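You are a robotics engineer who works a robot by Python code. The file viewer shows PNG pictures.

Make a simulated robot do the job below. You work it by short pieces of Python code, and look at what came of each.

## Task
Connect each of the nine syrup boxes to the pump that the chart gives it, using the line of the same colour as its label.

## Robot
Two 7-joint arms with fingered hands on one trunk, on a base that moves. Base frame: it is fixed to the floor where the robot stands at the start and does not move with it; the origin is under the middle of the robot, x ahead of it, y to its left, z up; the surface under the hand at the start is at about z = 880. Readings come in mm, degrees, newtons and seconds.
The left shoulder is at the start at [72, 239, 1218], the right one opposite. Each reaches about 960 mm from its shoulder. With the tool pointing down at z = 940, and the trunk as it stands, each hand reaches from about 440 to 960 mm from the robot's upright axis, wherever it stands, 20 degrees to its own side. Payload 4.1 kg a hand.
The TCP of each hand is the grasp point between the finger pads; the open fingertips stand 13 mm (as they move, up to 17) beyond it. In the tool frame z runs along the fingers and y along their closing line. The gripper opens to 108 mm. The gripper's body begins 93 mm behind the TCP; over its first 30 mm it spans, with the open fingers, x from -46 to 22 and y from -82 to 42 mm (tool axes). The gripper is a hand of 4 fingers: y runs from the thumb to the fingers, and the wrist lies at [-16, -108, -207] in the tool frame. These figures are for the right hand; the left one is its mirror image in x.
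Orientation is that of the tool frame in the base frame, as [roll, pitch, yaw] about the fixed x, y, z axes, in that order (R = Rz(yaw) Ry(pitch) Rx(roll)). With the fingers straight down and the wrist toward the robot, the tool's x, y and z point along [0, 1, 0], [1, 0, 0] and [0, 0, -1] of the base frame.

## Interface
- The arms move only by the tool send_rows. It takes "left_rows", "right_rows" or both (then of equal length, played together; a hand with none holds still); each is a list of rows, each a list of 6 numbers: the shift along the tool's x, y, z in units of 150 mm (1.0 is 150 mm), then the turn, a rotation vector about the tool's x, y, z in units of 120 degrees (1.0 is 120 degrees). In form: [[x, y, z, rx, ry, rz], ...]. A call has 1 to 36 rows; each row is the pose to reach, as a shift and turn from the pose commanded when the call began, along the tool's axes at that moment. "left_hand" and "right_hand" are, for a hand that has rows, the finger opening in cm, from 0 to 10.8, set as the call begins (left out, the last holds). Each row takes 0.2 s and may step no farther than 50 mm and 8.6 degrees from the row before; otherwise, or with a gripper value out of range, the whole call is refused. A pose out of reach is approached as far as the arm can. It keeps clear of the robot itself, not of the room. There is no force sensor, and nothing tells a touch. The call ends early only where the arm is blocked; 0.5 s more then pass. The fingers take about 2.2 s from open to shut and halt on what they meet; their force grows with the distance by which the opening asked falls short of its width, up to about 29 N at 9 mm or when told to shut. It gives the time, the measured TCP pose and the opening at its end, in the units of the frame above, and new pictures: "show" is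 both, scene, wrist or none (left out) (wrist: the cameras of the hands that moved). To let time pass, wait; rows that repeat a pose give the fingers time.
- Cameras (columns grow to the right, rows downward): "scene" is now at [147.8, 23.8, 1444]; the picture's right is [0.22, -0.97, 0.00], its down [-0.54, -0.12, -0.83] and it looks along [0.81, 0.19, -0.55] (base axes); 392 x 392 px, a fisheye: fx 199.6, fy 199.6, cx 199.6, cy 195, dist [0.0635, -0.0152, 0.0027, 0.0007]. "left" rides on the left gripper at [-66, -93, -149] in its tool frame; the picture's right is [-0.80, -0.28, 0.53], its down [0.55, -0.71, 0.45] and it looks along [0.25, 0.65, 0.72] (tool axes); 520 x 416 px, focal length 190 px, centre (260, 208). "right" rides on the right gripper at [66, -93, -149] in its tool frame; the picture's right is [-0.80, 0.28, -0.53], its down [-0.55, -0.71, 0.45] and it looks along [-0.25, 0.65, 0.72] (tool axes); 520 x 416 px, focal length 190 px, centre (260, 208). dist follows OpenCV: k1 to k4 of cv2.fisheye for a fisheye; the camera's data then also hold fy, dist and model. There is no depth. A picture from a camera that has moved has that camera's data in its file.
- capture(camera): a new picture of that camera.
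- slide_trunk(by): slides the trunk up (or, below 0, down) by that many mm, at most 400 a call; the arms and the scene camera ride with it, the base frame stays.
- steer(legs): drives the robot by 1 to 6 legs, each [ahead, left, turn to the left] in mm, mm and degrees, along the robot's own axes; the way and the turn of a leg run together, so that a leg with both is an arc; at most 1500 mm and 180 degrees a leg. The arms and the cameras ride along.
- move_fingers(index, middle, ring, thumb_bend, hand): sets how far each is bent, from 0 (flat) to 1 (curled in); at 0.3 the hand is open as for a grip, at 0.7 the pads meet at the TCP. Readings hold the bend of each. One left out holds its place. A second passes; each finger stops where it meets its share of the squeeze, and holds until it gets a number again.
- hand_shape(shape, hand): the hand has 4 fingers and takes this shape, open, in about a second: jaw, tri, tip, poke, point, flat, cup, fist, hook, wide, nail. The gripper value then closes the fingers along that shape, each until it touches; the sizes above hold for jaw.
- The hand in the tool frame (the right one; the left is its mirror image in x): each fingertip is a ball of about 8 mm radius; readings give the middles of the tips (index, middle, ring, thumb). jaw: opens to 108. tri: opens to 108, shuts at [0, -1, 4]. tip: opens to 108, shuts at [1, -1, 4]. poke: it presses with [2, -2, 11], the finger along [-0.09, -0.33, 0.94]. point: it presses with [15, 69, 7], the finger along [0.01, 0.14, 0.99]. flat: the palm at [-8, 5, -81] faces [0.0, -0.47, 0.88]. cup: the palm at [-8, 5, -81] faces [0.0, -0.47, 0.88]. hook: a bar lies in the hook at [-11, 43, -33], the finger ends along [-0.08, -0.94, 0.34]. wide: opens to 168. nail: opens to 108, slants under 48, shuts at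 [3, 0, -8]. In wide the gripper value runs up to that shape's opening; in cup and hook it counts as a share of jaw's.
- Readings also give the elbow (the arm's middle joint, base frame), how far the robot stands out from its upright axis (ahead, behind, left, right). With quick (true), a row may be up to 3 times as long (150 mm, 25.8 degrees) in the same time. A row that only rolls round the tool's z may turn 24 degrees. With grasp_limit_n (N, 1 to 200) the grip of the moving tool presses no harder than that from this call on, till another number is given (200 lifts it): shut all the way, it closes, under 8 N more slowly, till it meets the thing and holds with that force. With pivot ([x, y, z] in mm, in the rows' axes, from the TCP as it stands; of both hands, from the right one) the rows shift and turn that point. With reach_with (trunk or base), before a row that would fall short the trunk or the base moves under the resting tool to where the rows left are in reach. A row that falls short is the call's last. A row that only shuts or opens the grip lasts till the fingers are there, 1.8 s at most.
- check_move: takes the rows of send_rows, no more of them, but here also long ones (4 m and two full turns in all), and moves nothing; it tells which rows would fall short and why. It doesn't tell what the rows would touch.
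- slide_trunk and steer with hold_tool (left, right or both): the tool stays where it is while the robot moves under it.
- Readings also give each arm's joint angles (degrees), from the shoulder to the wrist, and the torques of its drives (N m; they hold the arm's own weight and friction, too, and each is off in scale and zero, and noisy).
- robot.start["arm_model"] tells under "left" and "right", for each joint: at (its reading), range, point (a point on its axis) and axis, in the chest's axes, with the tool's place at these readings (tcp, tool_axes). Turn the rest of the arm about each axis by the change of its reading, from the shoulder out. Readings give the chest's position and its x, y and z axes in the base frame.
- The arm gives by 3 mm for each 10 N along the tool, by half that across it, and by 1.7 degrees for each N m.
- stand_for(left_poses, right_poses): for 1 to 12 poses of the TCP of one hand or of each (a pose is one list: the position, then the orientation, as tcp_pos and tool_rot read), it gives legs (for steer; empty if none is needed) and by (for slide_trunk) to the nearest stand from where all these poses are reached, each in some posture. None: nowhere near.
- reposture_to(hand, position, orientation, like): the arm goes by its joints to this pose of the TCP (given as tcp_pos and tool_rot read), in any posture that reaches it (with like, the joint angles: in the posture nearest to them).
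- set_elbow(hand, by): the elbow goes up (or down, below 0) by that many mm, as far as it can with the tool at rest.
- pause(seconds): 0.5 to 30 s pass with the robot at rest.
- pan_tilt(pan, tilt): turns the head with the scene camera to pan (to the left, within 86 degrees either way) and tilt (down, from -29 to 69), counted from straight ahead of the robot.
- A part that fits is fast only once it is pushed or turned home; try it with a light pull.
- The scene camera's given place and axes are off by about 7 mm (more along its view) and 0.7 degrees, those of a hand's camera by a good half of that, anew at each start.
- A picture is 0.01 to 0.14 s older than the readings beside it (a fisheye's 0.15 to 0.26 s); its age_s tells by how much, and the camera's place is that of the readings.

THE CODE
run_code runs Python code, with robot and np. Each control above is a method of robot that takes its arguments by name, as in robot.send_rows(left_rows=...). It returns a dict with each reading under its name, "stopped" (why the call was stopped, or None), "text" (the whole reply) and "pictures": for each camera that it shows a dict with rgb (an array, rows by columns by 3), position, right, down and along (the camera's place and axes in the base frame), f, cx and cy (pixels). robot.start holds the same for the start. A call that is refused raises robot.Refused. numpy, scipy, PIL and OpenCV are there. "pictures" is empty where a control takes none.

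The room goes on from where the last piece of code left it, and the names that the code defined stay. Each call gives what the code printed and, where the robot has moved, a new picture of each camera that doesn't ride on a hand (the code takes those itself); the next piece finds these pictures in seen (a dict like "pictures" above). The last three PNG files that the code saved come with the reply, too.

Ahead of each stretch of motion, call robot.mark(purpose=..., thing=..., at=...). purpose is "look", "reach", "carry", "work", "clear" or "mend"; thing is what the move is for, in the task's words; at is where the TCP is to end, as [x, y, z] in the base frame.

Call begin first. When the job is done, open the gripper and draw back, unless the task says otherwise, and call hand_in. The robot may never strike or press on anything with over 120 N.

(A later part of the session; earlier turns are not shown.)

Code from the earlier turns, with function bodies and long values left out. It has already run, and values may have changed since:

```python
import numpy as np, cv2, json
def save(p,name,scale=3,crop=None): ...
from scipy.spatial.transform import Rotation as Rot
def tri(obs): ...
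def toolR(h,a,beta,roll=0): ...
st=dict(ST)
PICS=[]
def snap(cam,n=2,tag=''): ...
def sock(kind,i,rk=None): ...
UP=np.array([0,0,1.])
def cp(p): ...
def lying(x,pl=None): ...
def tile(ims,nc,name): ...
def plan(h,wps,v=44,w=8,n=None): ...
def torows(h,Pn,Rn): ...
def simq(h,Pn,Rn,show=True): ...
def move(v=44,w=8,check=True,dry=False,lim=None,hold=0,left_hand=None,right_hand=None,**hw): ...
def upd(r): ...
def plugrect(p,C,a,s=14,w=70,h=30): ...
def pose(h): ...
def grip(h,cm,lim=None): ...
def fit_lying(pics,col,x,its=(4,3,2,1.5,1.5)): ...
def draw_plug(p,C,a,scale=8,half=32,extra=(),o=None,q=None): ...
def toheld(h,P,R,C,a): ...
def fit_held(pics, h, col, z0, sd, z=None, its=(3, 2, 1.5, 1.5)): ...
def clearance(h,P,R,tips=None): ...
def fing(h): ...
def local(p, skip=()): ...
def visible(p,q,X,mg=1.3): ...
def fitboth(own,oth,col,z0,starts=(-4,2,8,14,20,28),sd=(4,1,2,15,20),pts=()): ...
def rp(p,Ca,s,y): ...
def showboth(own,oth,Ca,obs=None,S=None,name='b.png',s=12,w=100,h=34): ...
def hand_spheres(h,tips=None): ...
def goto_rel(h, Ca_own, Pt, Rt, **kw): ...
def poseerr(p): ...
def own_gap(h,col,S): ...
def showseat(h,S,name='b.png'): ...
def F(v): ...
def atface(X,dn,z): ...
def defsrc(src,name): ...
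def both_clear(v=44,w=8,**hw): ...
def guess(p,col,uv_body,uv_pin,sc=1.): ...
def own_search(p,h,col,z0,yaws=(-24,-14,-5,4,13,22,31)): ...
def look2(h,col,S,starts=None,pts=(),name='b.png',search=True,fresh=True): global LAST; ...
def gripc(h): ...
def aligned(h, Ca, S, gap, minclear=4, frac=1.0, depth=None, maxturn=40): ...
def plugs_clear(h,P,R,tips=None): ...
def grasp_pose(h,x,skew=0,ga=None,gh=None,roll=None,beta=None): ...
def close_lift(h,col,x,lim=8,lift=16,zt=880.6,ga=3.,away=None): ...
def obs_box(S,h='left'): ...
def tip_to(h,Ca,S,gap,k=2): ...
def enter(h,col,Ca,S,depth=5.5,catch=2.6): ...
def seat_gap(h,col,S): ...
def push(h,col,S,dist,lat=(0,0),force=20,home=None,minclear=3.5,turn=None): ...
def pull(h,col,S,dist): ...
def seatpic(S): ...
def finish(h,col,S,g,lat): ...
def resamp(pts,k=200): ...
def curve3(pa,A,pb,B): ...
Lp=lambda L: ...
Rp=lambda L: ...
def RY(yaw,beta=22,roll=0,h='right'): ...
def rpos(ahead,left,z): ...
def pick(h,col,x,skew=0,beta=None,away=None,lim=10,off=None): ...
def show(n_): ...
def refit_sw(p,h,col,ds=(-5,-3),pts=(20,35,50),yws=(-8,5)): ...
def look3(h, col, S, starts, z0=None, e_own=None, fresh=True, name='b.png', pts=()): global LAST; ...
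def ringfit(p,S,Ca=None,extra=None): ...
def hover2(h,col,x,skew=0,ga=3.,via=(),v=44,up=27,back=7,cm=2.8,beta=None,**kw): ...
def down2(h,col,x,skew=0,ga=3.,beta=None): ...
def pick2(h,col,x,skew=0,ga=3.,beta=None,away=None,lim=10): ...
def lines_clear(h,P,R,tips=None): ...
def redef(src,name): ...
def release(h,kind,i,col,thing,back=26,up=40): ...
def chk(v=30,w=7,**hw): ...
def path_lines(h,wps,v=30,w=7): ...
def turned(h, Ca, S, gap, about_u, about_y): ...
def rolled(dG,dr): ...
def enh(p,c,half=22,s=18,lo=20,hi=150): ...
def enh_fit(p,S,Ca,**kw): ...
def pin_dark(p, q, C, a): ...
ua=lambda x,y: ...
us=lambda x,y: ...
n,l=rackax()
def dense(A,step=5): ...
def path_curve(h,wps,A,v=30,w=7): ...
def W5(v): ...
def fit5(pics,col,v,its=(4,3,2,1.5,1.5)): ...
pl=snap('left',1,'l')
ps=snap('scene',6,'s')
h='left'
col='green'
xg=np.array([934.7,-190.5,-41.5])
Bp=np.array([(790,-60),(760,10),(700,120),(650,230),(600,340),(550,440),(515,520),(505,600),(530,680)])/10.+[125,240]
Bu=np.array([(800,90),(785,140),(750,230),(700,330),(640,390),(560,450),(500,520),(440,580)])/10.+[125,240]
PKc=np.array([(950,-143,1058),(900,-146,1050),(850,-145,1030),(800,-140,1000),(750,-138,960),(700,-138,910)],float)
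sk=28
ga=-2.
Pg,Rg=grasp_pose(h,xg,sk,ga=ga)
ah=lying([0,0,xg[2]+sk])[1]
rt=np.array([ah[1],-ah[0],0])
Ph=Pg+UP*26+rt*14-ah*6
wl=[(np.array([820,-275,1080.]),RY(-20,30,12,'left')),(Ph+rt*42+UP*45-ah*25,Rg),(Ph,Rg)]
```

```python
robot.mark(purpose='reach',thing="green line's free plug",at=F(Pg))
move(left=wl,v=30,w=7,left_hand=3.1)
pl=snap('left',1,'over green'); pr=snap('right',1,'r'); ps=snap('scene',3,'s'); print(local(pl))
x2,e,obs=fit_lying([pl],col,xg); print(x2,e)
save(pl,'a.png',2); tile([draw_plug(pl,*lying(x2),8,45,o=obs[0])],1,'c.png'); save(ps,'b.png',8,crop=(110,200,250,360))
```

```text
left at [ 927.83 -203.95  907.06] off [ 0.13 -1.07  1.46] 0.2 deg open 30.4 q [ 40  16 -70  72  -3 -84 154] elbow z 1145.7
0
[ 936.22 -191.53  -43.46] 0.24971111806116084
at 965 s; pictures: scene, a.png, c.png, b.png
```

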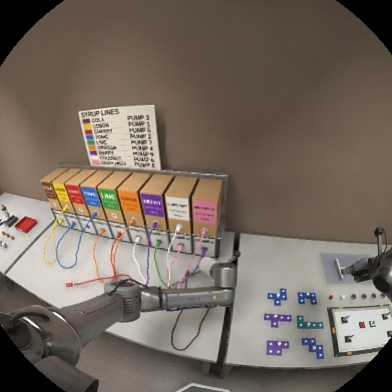

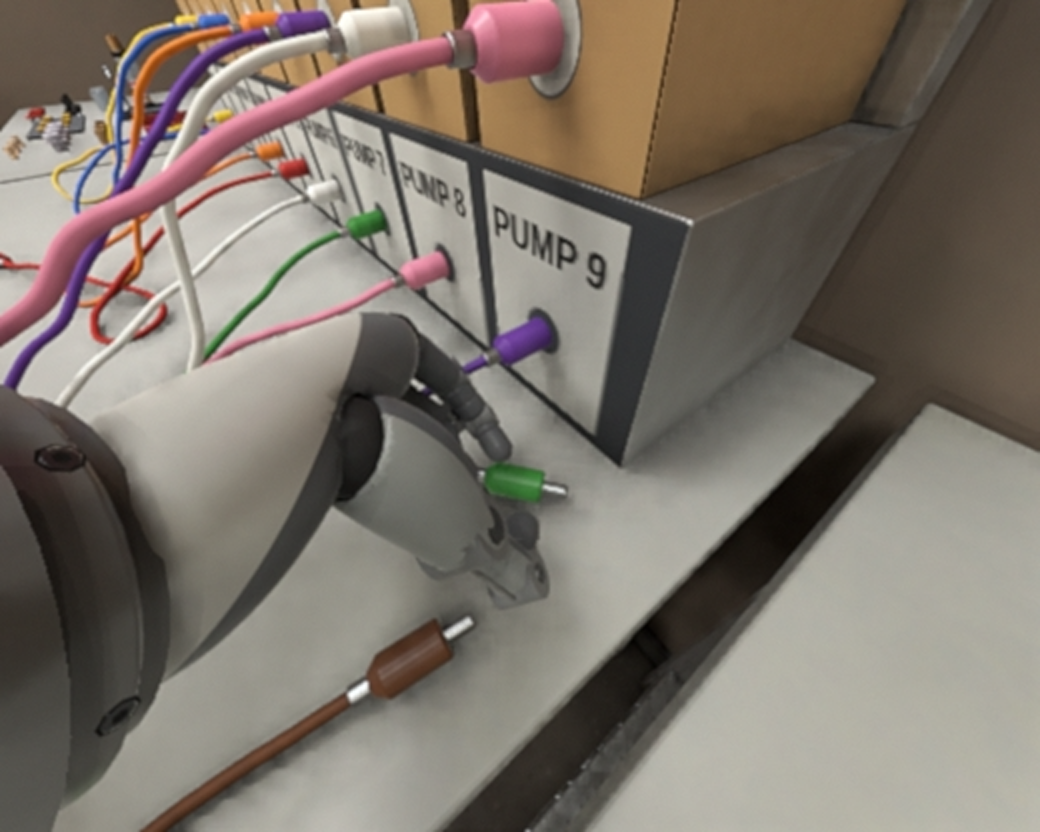

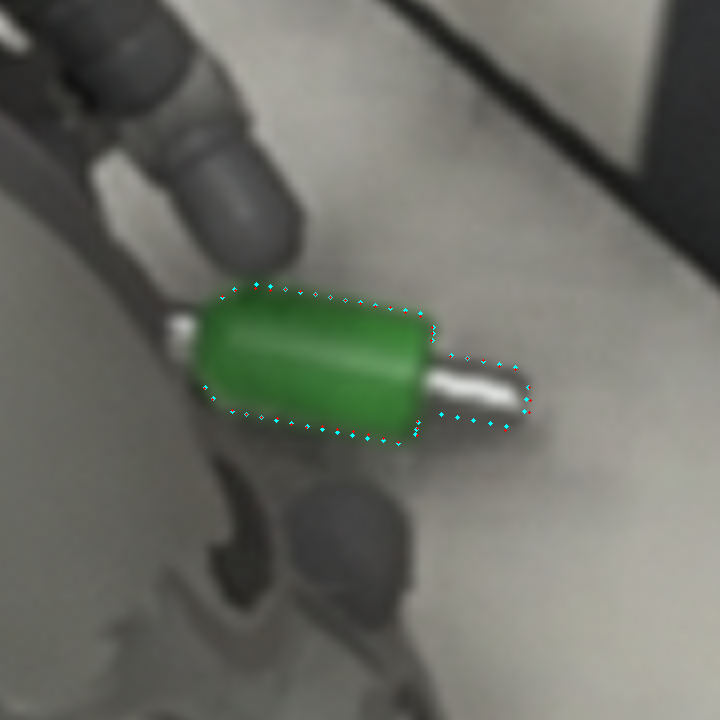

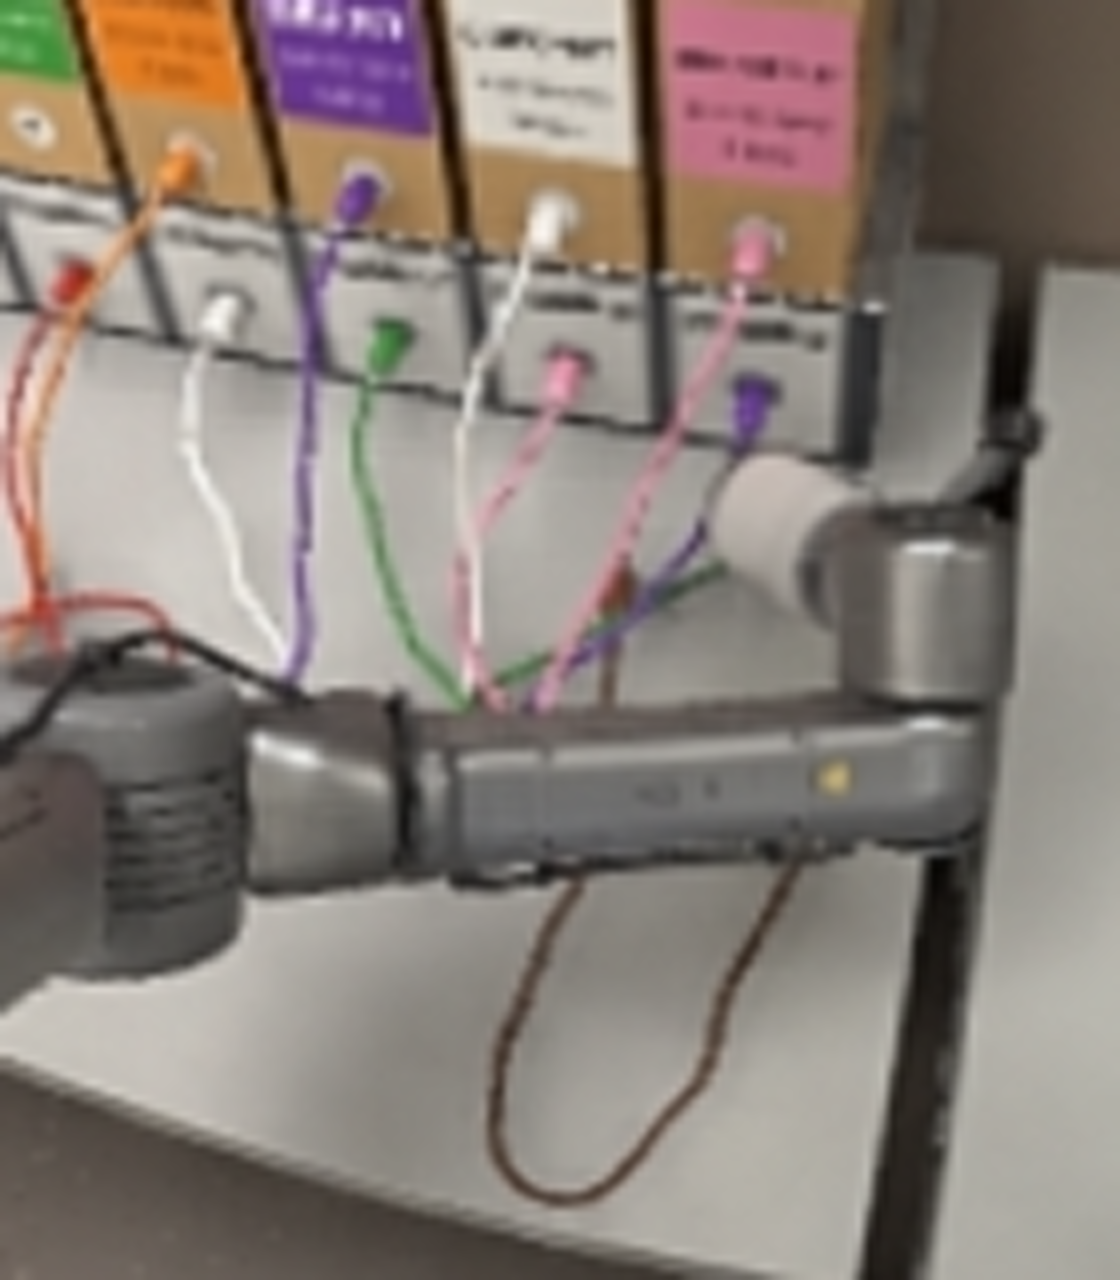

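```python
xg=x2; sk=27
Pg,Rg=grasp_pose(h,xg,sk,ga=ga); print(plugs_clear(h,Pg,Rg))
move(left=[(Pg+UP*17+rt*1.5,Rg),(Pg,Rg)],v=10,w=4)
pl=snap('left',1,'at green'); x2,e,obs=fit_lying([pl],col,xg); print(x2,e,toheld(h,*pose(h),*lying(x2)),fing(h))
save(pl,'a.png',4,crop=(160,130,360,330)); tile([draw_plug(pl,*lying(x2),8,45,o=obs[0])],1,'c.png')
```

```text
{'P9': 6.0}
left at [ 937.34 -193.23  884.47] off [-0.96 -1.43  4.87] 2.1 deg open 31.4 q [ 40  15 -72  66  -5 -78 154] elbow z 1143.4
[ 937.44 -190.92  -43.28] 0.3777059608276114 [ -0.47   2.4    4.67 -27.86   0.27] t 966.6 open 31.4 idx [-1.2, 24.2, -8.5] th [-0.9, -23.9, -9.3] mid z -50.7
at 967 s; pictures: scene, a.png, c.png
```

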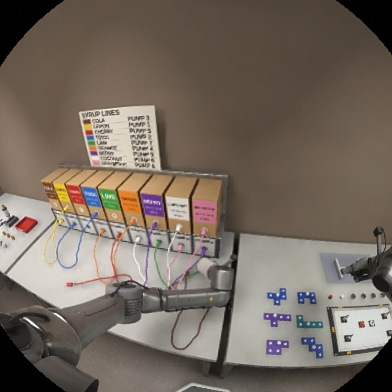

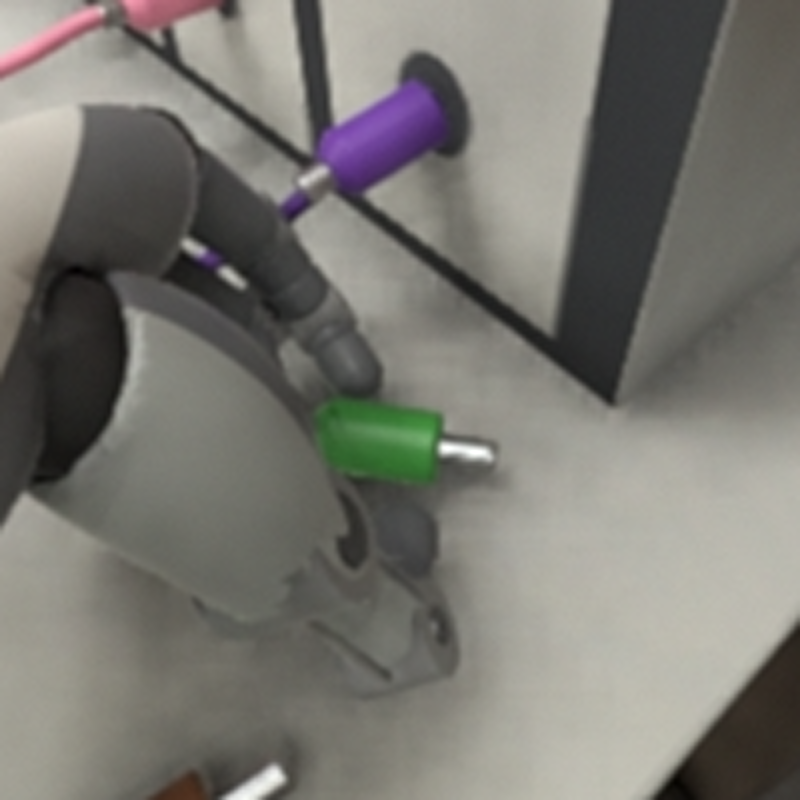

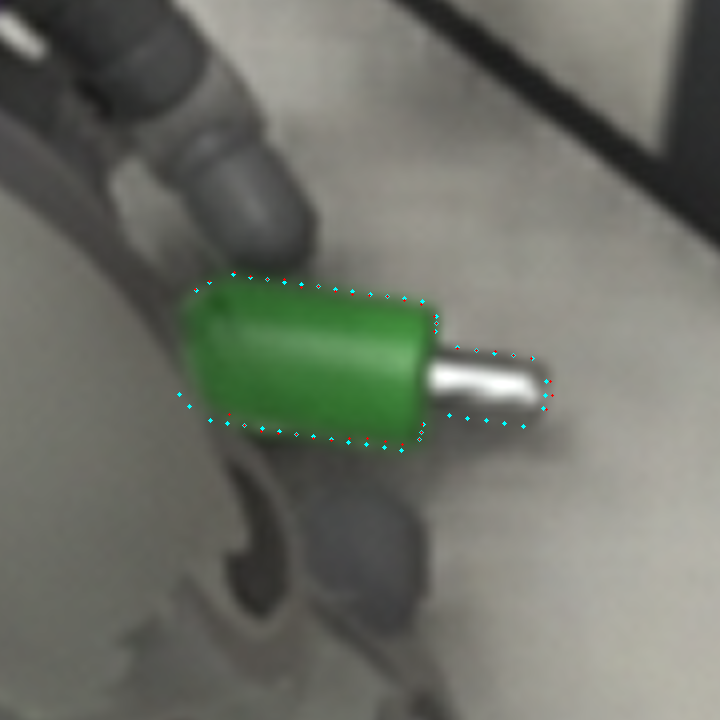

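```python
print([ (k,st[k]) for k in st if k.startswith('left') and 'tip' not in k])
P_,R_=pose(h); print('rot err (tool)',np.degrees(Rot.from_matrix(Rg.T@R_).as_rotvec()),'world',np.degrees(Rot.from_matrix(R_@Rg.T).as_rotvec()))
po=[p_ for p_ in PICS if p_['tag']=='over green'][-1]
print(po['st']['left_joint torques'] if 'left_joint torques' in po['st'] else [k for k in po['st'] if 'orq' in k])
S9=sock('P',9)
tile([plugrect(p_,S9-n*25,n,s=8,w=110,h=50) for p_ in (po,pl)],1,'a.png'); save(pl,'b.png',2); save(snap('right',1,'r'),'c.png',5,crop=(0,280,200,416))
```

```text
[('left_tcp_pos', [935.3, -192.2, 884.8]), ('left_tool_rot', [178.0, 32.6, 163.5]), ('left_opening', 31.4), ('left_shape', 'nail'), ('left_bend', [0.66, 0.93, 0.95, 0.29]), ('left_joint angles', [39.6, 15.4, -71.7, 65.6, -4.7, -78.2, 154.1]), ('left_joint torques', [16.96, 7.76, 6.18, 2.33, 0.54, 0.35, 0.13]), ('left_elbow', [544.3, -49.6, 1143.4]), ("left joints allow a turn about the tool's z of", [110.0, -90.0])]
rot err (tool) [-2.01 -0.62  0.02] world [ 1.47 -1.08  1.05]
[20.57, 2.05, 7.24, 5.38, -2.29, -0.26, 0.22]
at 967 s; pictures: a.png, b.png, c.png
```

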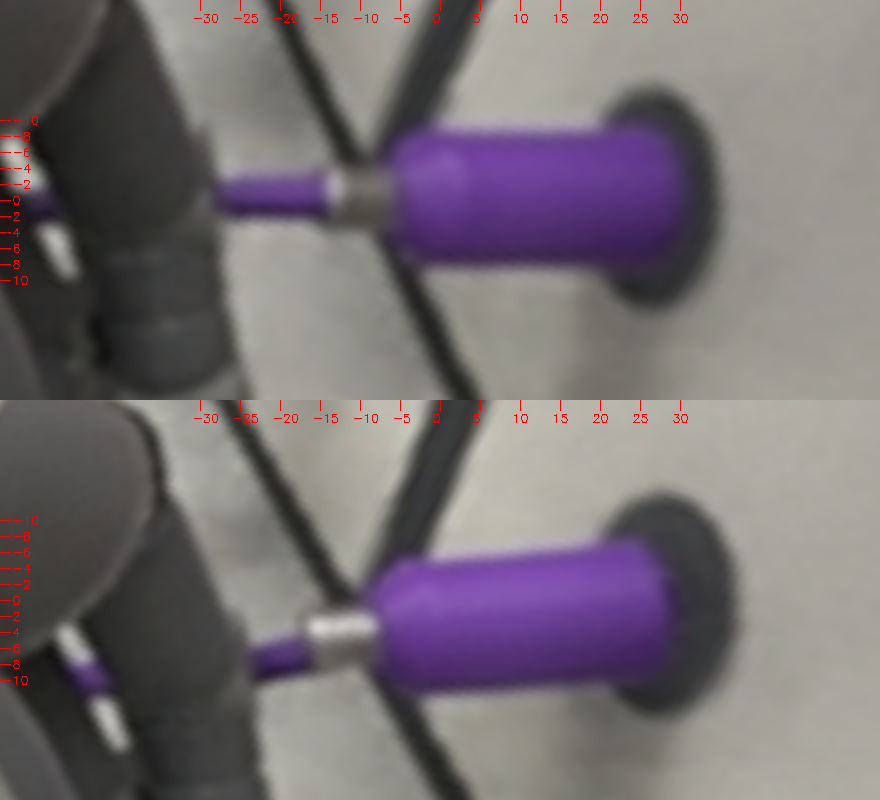

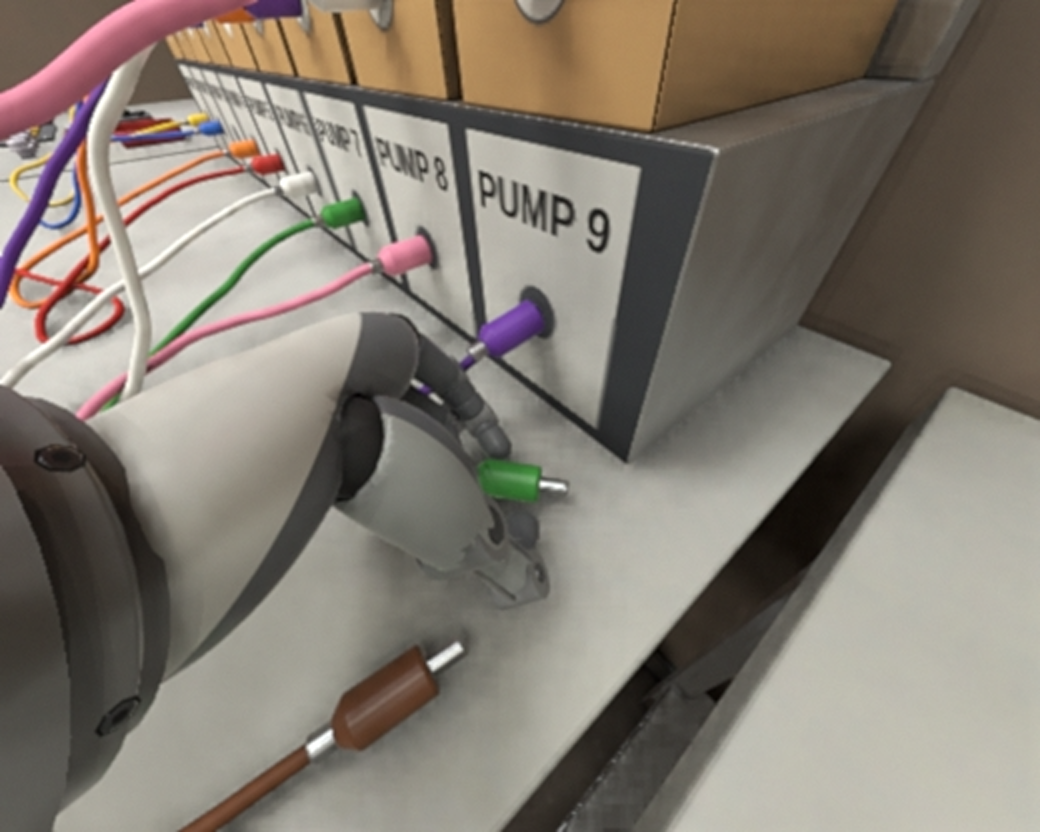

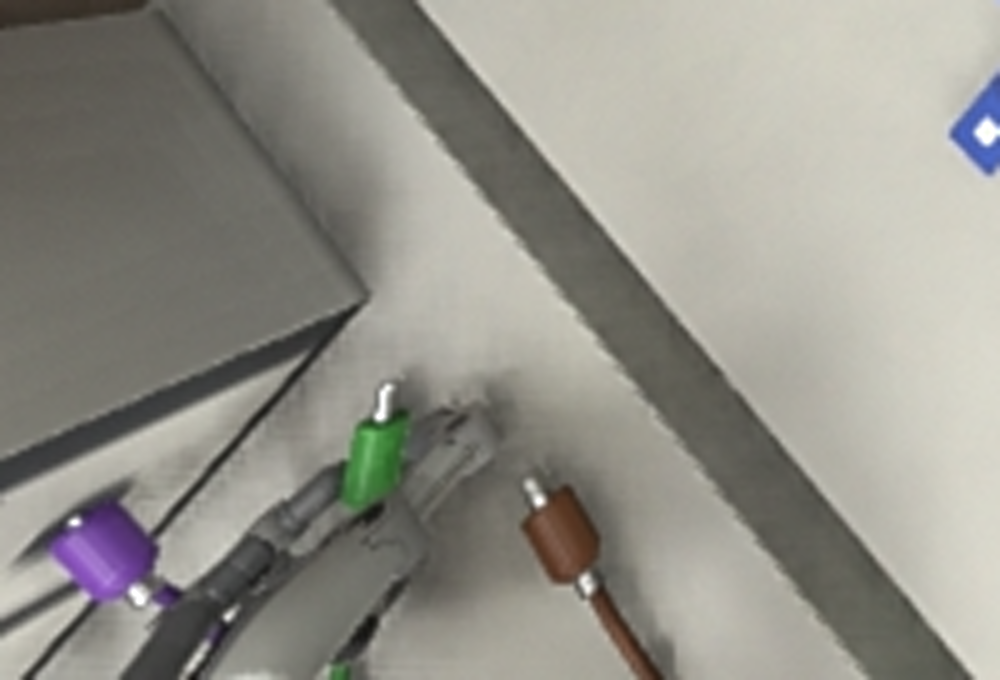

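```python
P_,R_=pose(h); Pd=P_+R_@np.array([0,2.,0]); Pd[2]=882.5
upd(robot.send_rows(left_rows=torows(h,[Pd]*6,[Rg]*6),left_hand=0,grasp_limit_n=5)); print(pose(h)[0],fing(h))
p0=snap(h,1,'grip green'); z_pre=toheld(h,*pose(h),*lying(x2))
zg,e,obs,Ca=fit_held([p0],h,col,z_pre,np.array([3,2.5,.7,14,1]),its=(5,4,3,2,1.5,1.5)); print(z_pre,zg,e)
tile([draw_plug(p0,*Ca,8,40,o=obs[0],q=obs[0]['q'])],1,'a.png'); save(p0,'b.png',4,crop=(160,130,360,330))
```

```text
[ 937.54 -189.73  884.87] t 968.4 open 14.2 idx [-1.7, 15.0, -8.4] th [-1.1, -13.6, -8.5] mid z -58.7
[  0.25  -1.15   4.33 -26.75  -0.12] [  0.22  -1.25   4.12 -13.66  -0.14] 0.39676220976823046
at 968 s; pictures: scene, a.png, b.png
```

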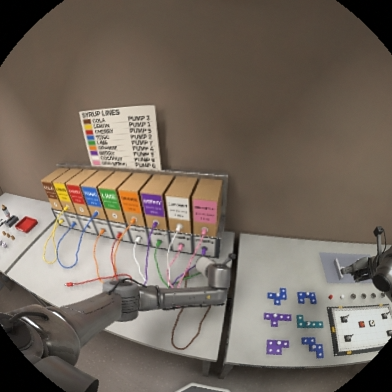

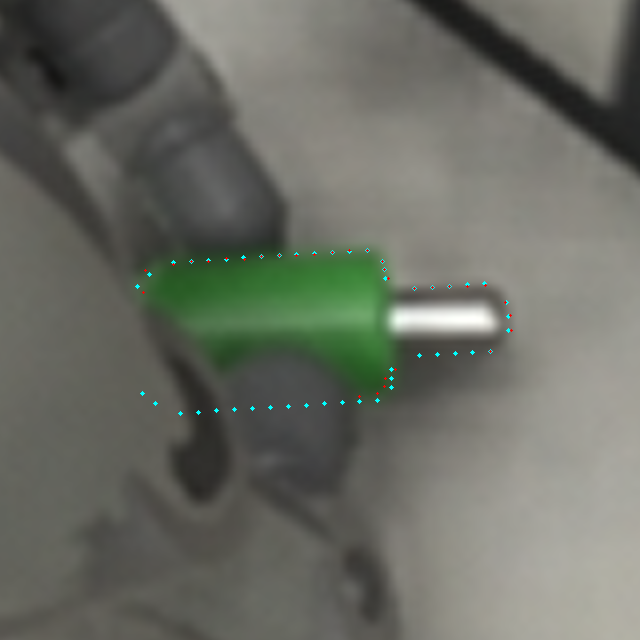

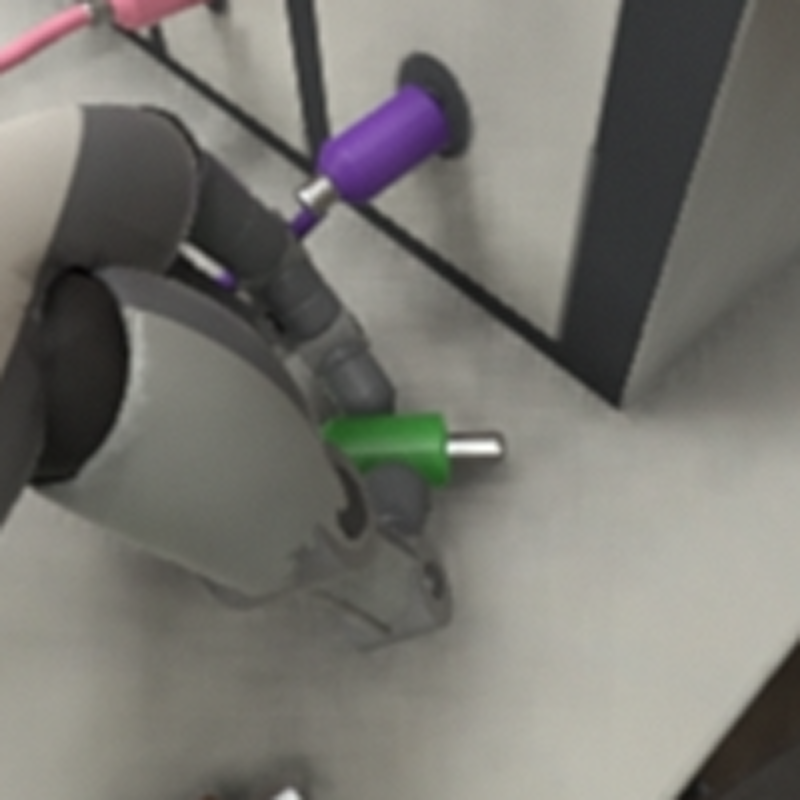

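```python
robot.mark(purpose='carry',thing="green line out from under the other lines",at=[630.,100.,881.])
P_,R_=pose(h)
move(left=[(P_+UP*12+rt*2,Rg),(P_+UP*22+rt*16,Rg)],v=8,w=4,left_hand=0,lim=7); print(fing(h))
p1=snap(h,1,'lifted green'); z1,e,obs,Ca=fit_held([p1],h,col,zg,np.array([3,1.5,2,10,8]),its=(5,4,3,2,1.5,1.5)); print(z1,e)
tile([draw_plug(p1,*Ca,8,40,o=obs[0],q=obs[0]['q'])],1,'a.png'); save(p1,'b.png',4,crop=(160,130,360,330)); save(snap('right',1,'r'),'c.png',5,crop=(0,280,200,416))
```

```text
left at [ 937.25 -203.16  899.24] off [ 3.44  2.13 -7.64] 2.2 deg open 12.4 q [ 40  17 -70  71  -2 -80 152] elbow z 1145.6
t 969.9 open 12.4 idx [-2.7, 14.0, -7.3] th [-0.4, -12.8, -9.1] mid z -63.1
[ 1.33 -0.73  1.3  -5.6   1.03] 0.36725317297825905
at 972 s; pictures: scene, a.png, b.png, c.png
```

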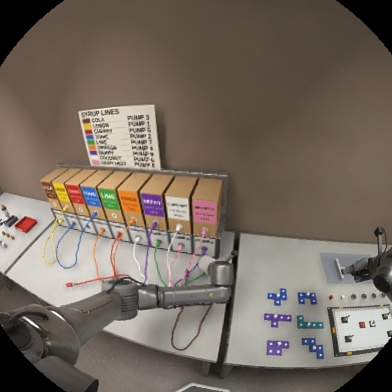

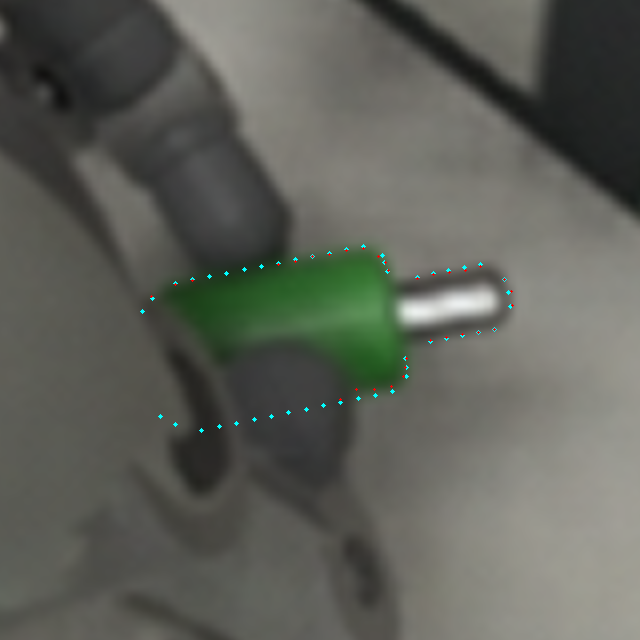

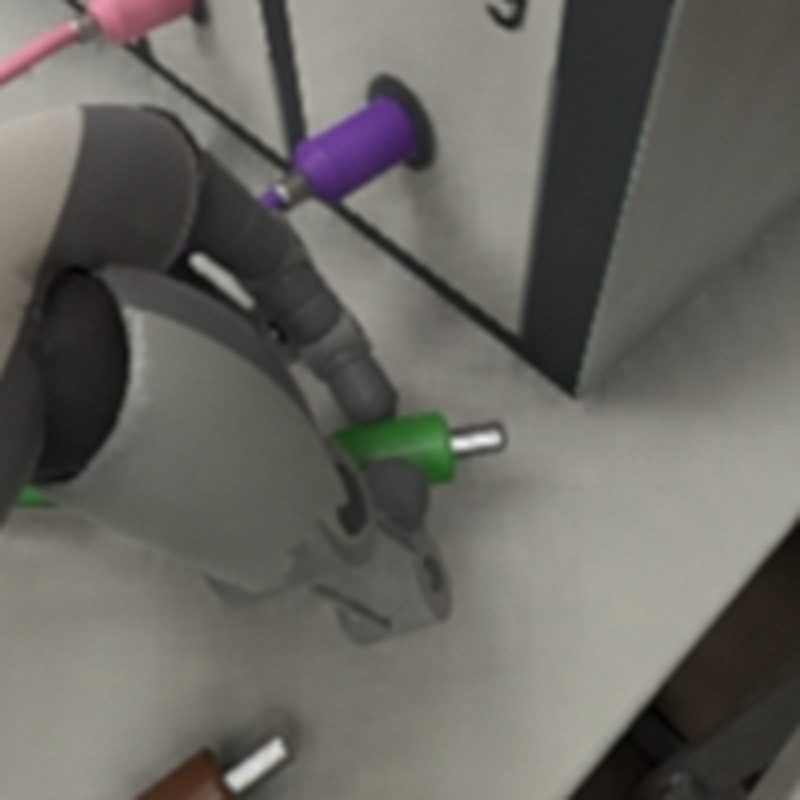

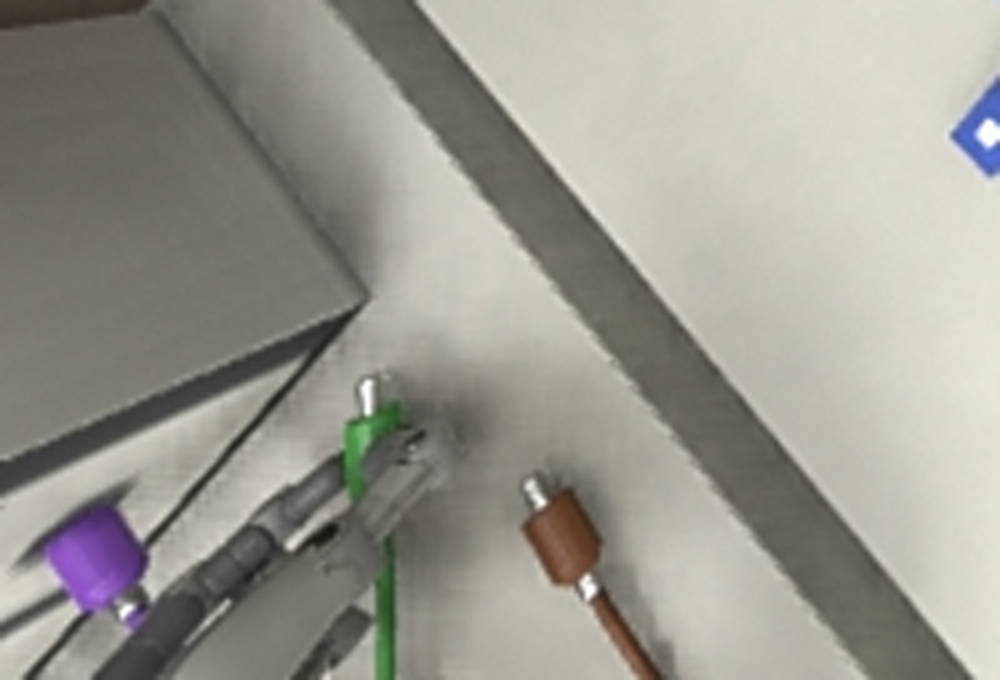

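```python
pr=PICS[-1]; pr0=[p_ for p_ in PICS if p_['tag']=='r'][-3]
tile([plugrect(p_,S9-n*25,n,s=7,w=110,h=50) for p_ in (po,pl,p0,p1)]+[plugrect(p_,S9-n*25,n,s=7,w=110,h=50) for p_ in (pr0,pr)],2,'a.png')
save(p1,'b.png',2); ps=snap('scene',4,'s'); save(ps,'c.png',12,crop=(160,225,240,300))
print(st['left_joint torques'])
```

```text
[21.78, 2.63, 7.63, 5.4, -2.47, 0.25, 0.06]
at 972 s; pictures: a.png, b.png, c.png
```

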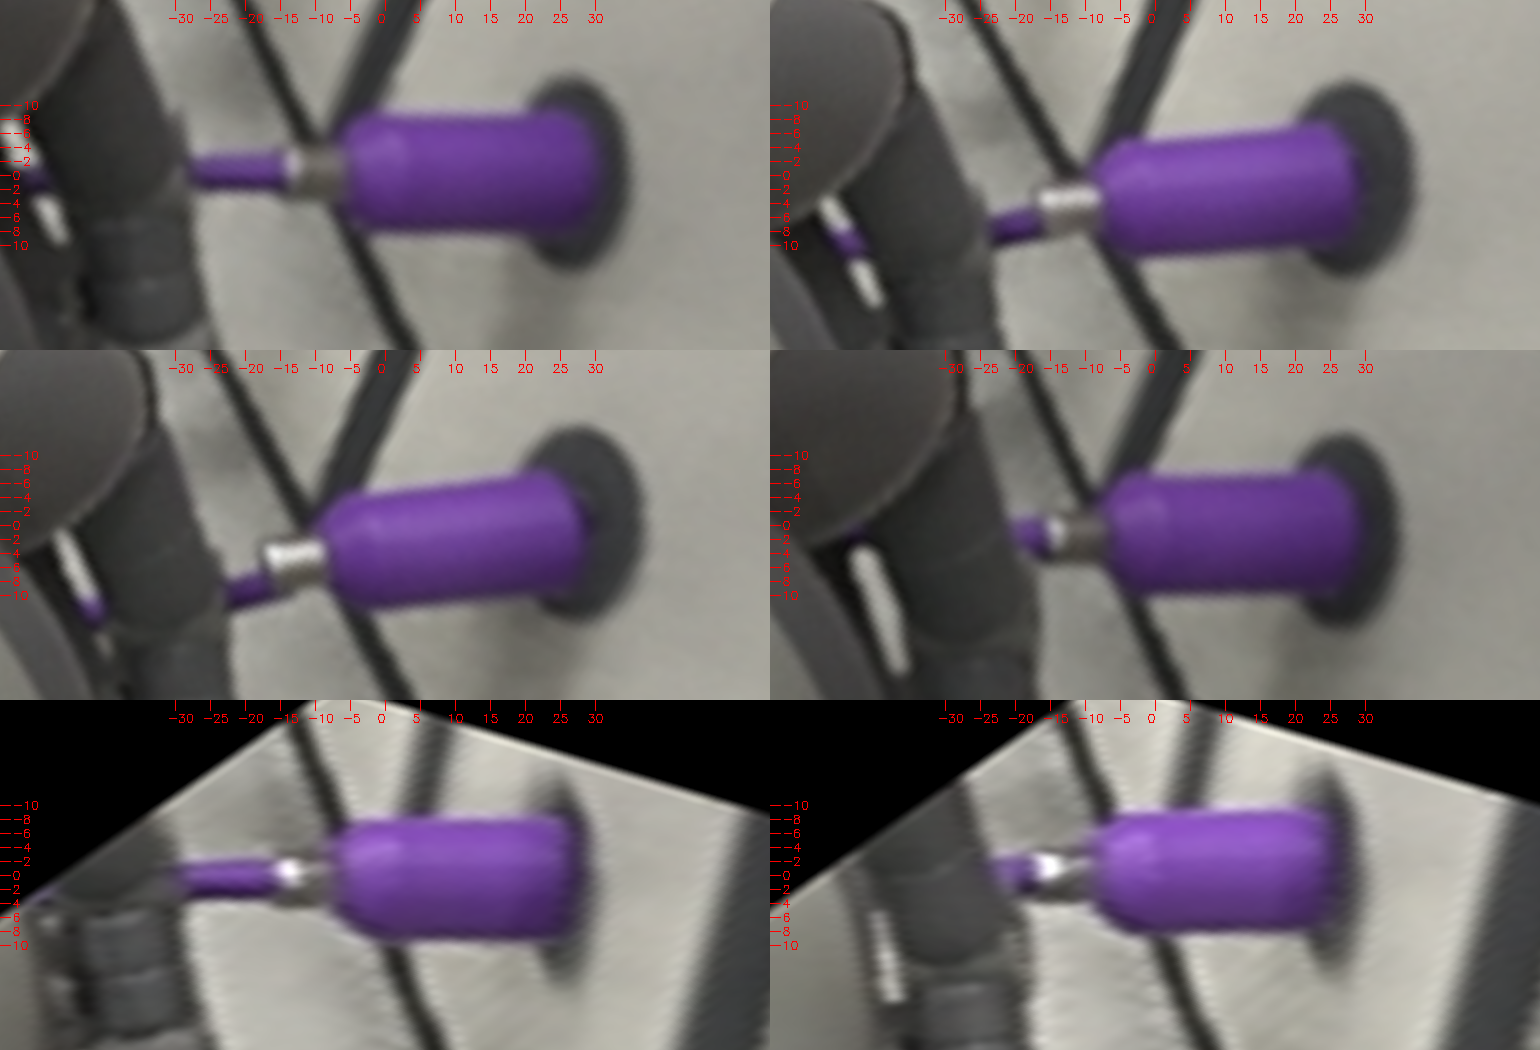

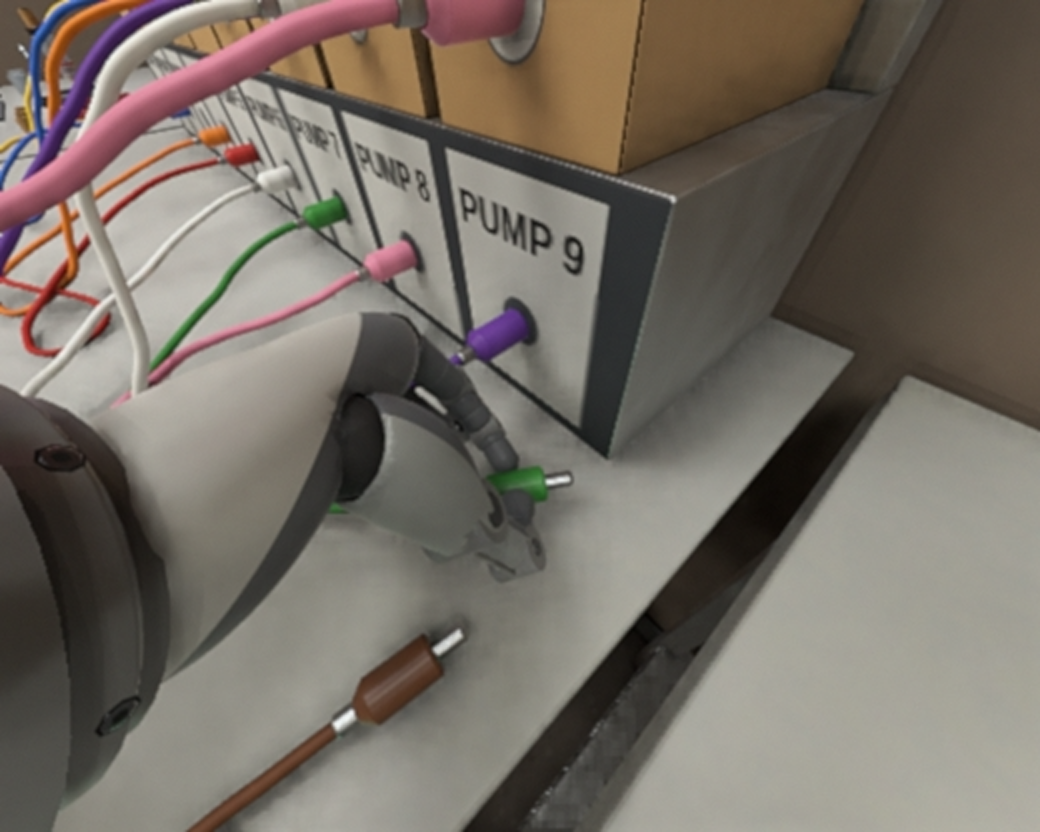

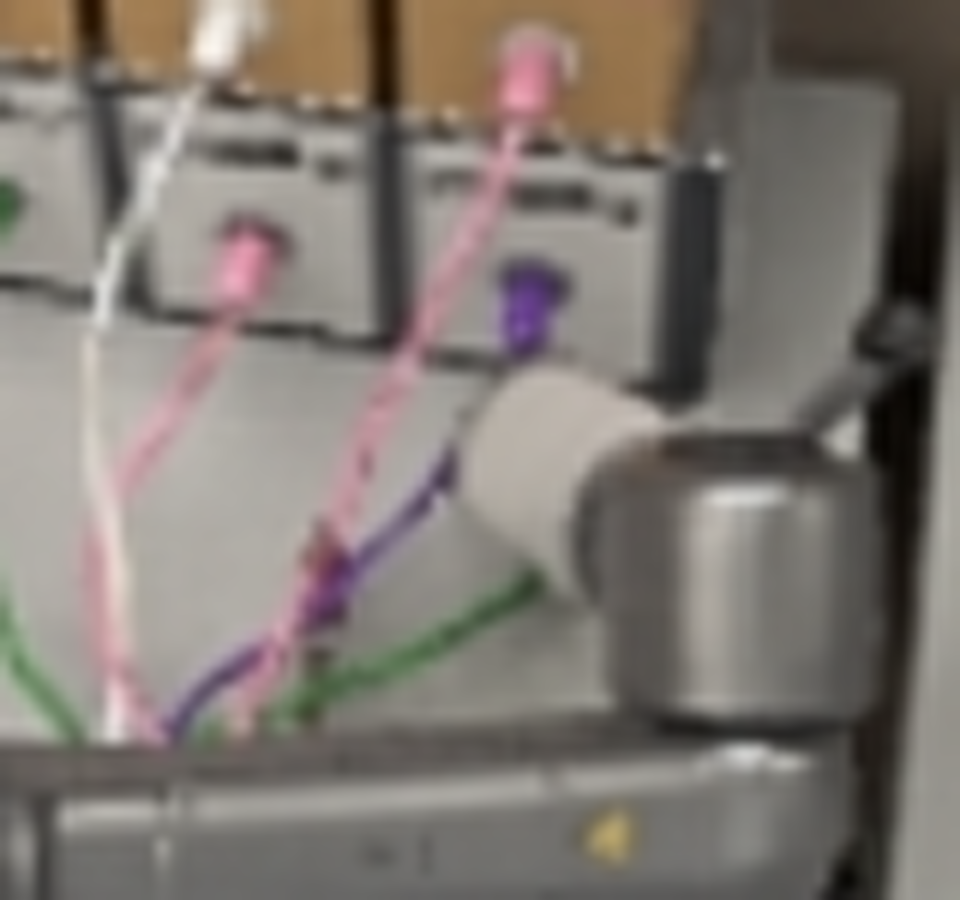

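```python
P_,R_=pose(h); Rg=RY(-20,30,0,'left'); Pd=P_+rt*27-ah*3; Pd[2]=888.3
Pq=Pd.copy(); Pq[2]=879.6; print(lines_clear(h,Pq,Rg),plugs_clear(h,Pq,Rg),clearance(h,Pq,Rg))
robot.mark(purpose='mend',thing="grip on the green line's plug",at=F(Pq))
move(left=[(P_+rt*17-UP*2,Rg),(Pd,Rg)],v=10,w=4,left_hand=0,lim=7)
grip(h,2.4)
move(left=[(Pq,Rg)],v=8,w=4)
pl=snap(h,1,'at green'); P_,R_=pose(h); x2,e,obs=fit_lying([pl],col,[P_[0]+2,P_[1],-26]); print(x2,e,toheld(h,*pose(h),*lying(x2)),fing(h))
tile([draw_plug(pl,*lying(x2),8,45,o=obs[0])],1,'a.png'); save(pl,'b.png',2)
```

```text
{'P9': 12.4, 'B9': 23.6} {'P9': 32.8} (np.float64(46.4), np.float64(-0.3))
left at [ 925.93 -229.27  890.26] off [-2.1  -0.56  1.96] 0.3 deg open 11.8 q [ 40  15 -73  70  -2 -80 150] elbow z 1147.1
left opening 23.4 tips [[-2.3, 19.8, -7.1], [8.9, -3.8, -52.2], [27.2, -6.8, -60.1], [-0.3, -20.4, -8.9]] t 975.5
left at [ 928.7  -228.15  881.3 ] off [0.68 0.56 1.7 ] 0.4 deg open 25.0 q [ 40  14 -73  67  -2 -78 151] elbow z 1144.5
[ 925.81 -227.9   -27.53] 0.6770443906970082 [-3.06 -0.69  7.81 -7.59  1.96] t 976.4 open 25.0 idx [-2.3, 19.9, -7.9] th [-0.3, -20.4, -8.9] mid z -50.6
at 976 s; pictures: scene, a.png, b.png
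```

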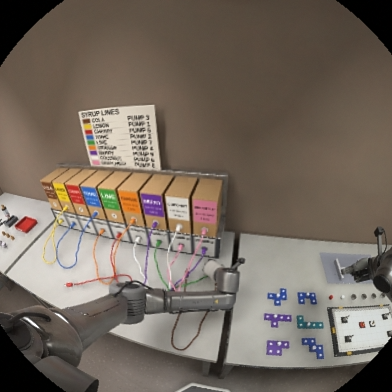

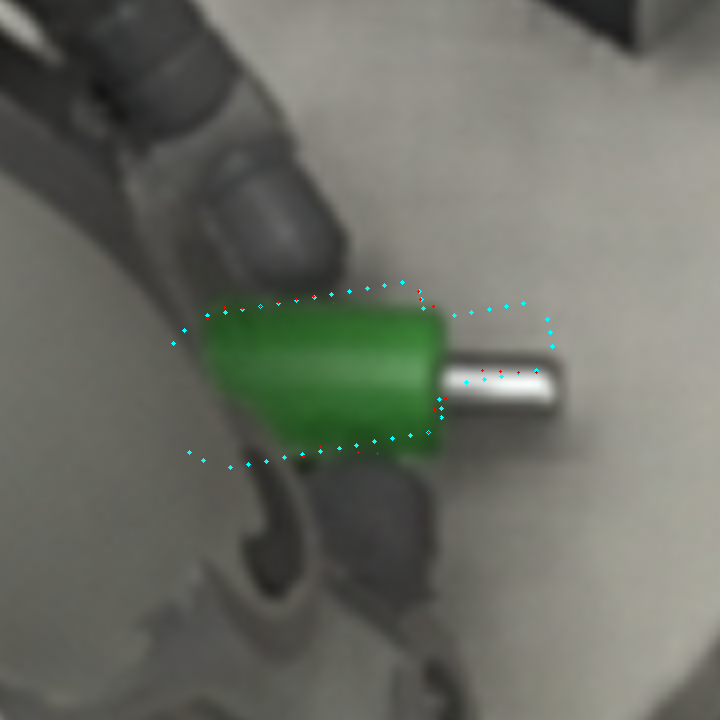

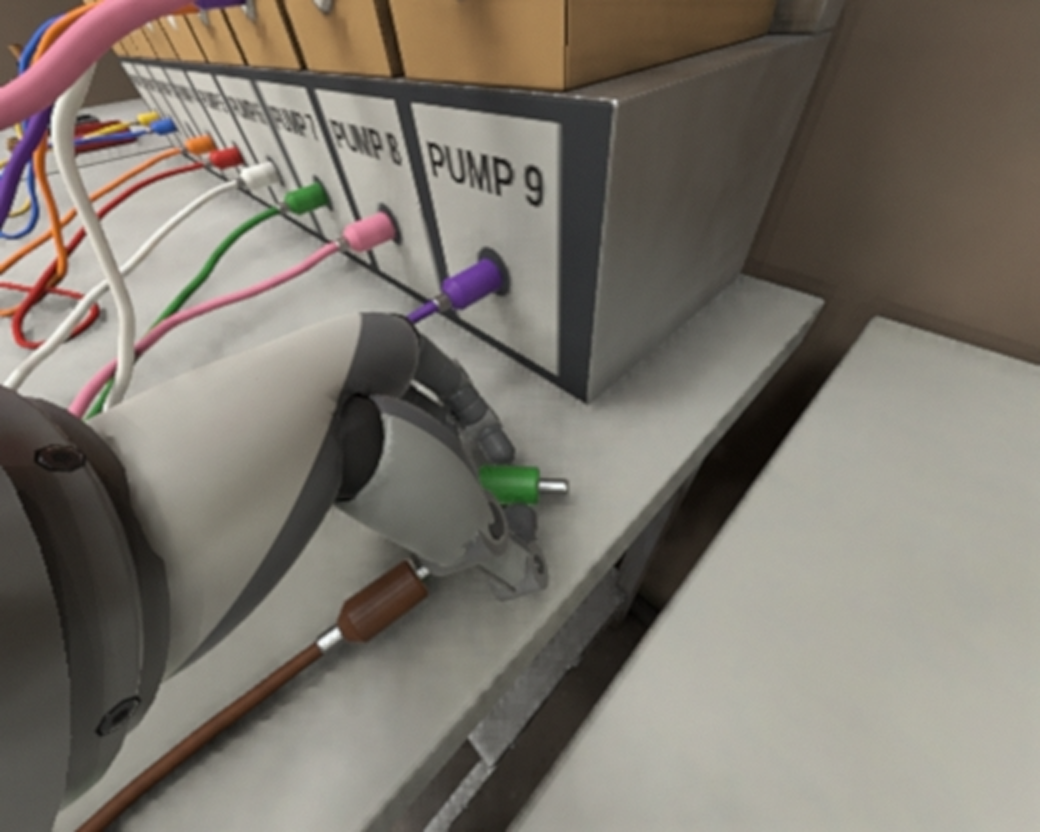

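```python
x2,e,obs=fit_lying([pl],col,[926.5,-230,-39]); print(x2,e,toheld(h,*pose(h),*lying(x2)))
ims=close_lift(h,col,x2,away=rt*10-ah*6,lim=12,ga=-1.5,lift=22,zt=880.0); tile(ims,2,'a.png')
```

```text
[ 926.25 -229.27  -41.7 ] 0.4060396551592494 [ -2.18  -1.83   7.85 -21.77   2.07]
[ 927.75 -231.23  879.56] t 978.1 open 18.8 idx [-2.4, 13.9, -7.9] th [-0.9, -16.1, -9.5] mid z -57.7
lay [ -2.42   1.34   9.56 -21.61   2.05] gripped [ -2.31  -2.14   9.15 -17.38   2.03] 0.29
left at [ 921.35 -238.73  898.34] off [ 1.77  0.83 -3.22] 0.1 deg open 14.6 q [ 41  15 -73  72  -2 -83 150] elbow z 1144.3
t 979.5 open 14.6 idx [-2.3, 13.9, -8.3] th [-0.9, -16.4, -9.4] mid z -62.0
lifted [ -2.86  -2.16   7.83 -11.19   2.04] 0.38
at 981 s; pictures: scene, a.png
```

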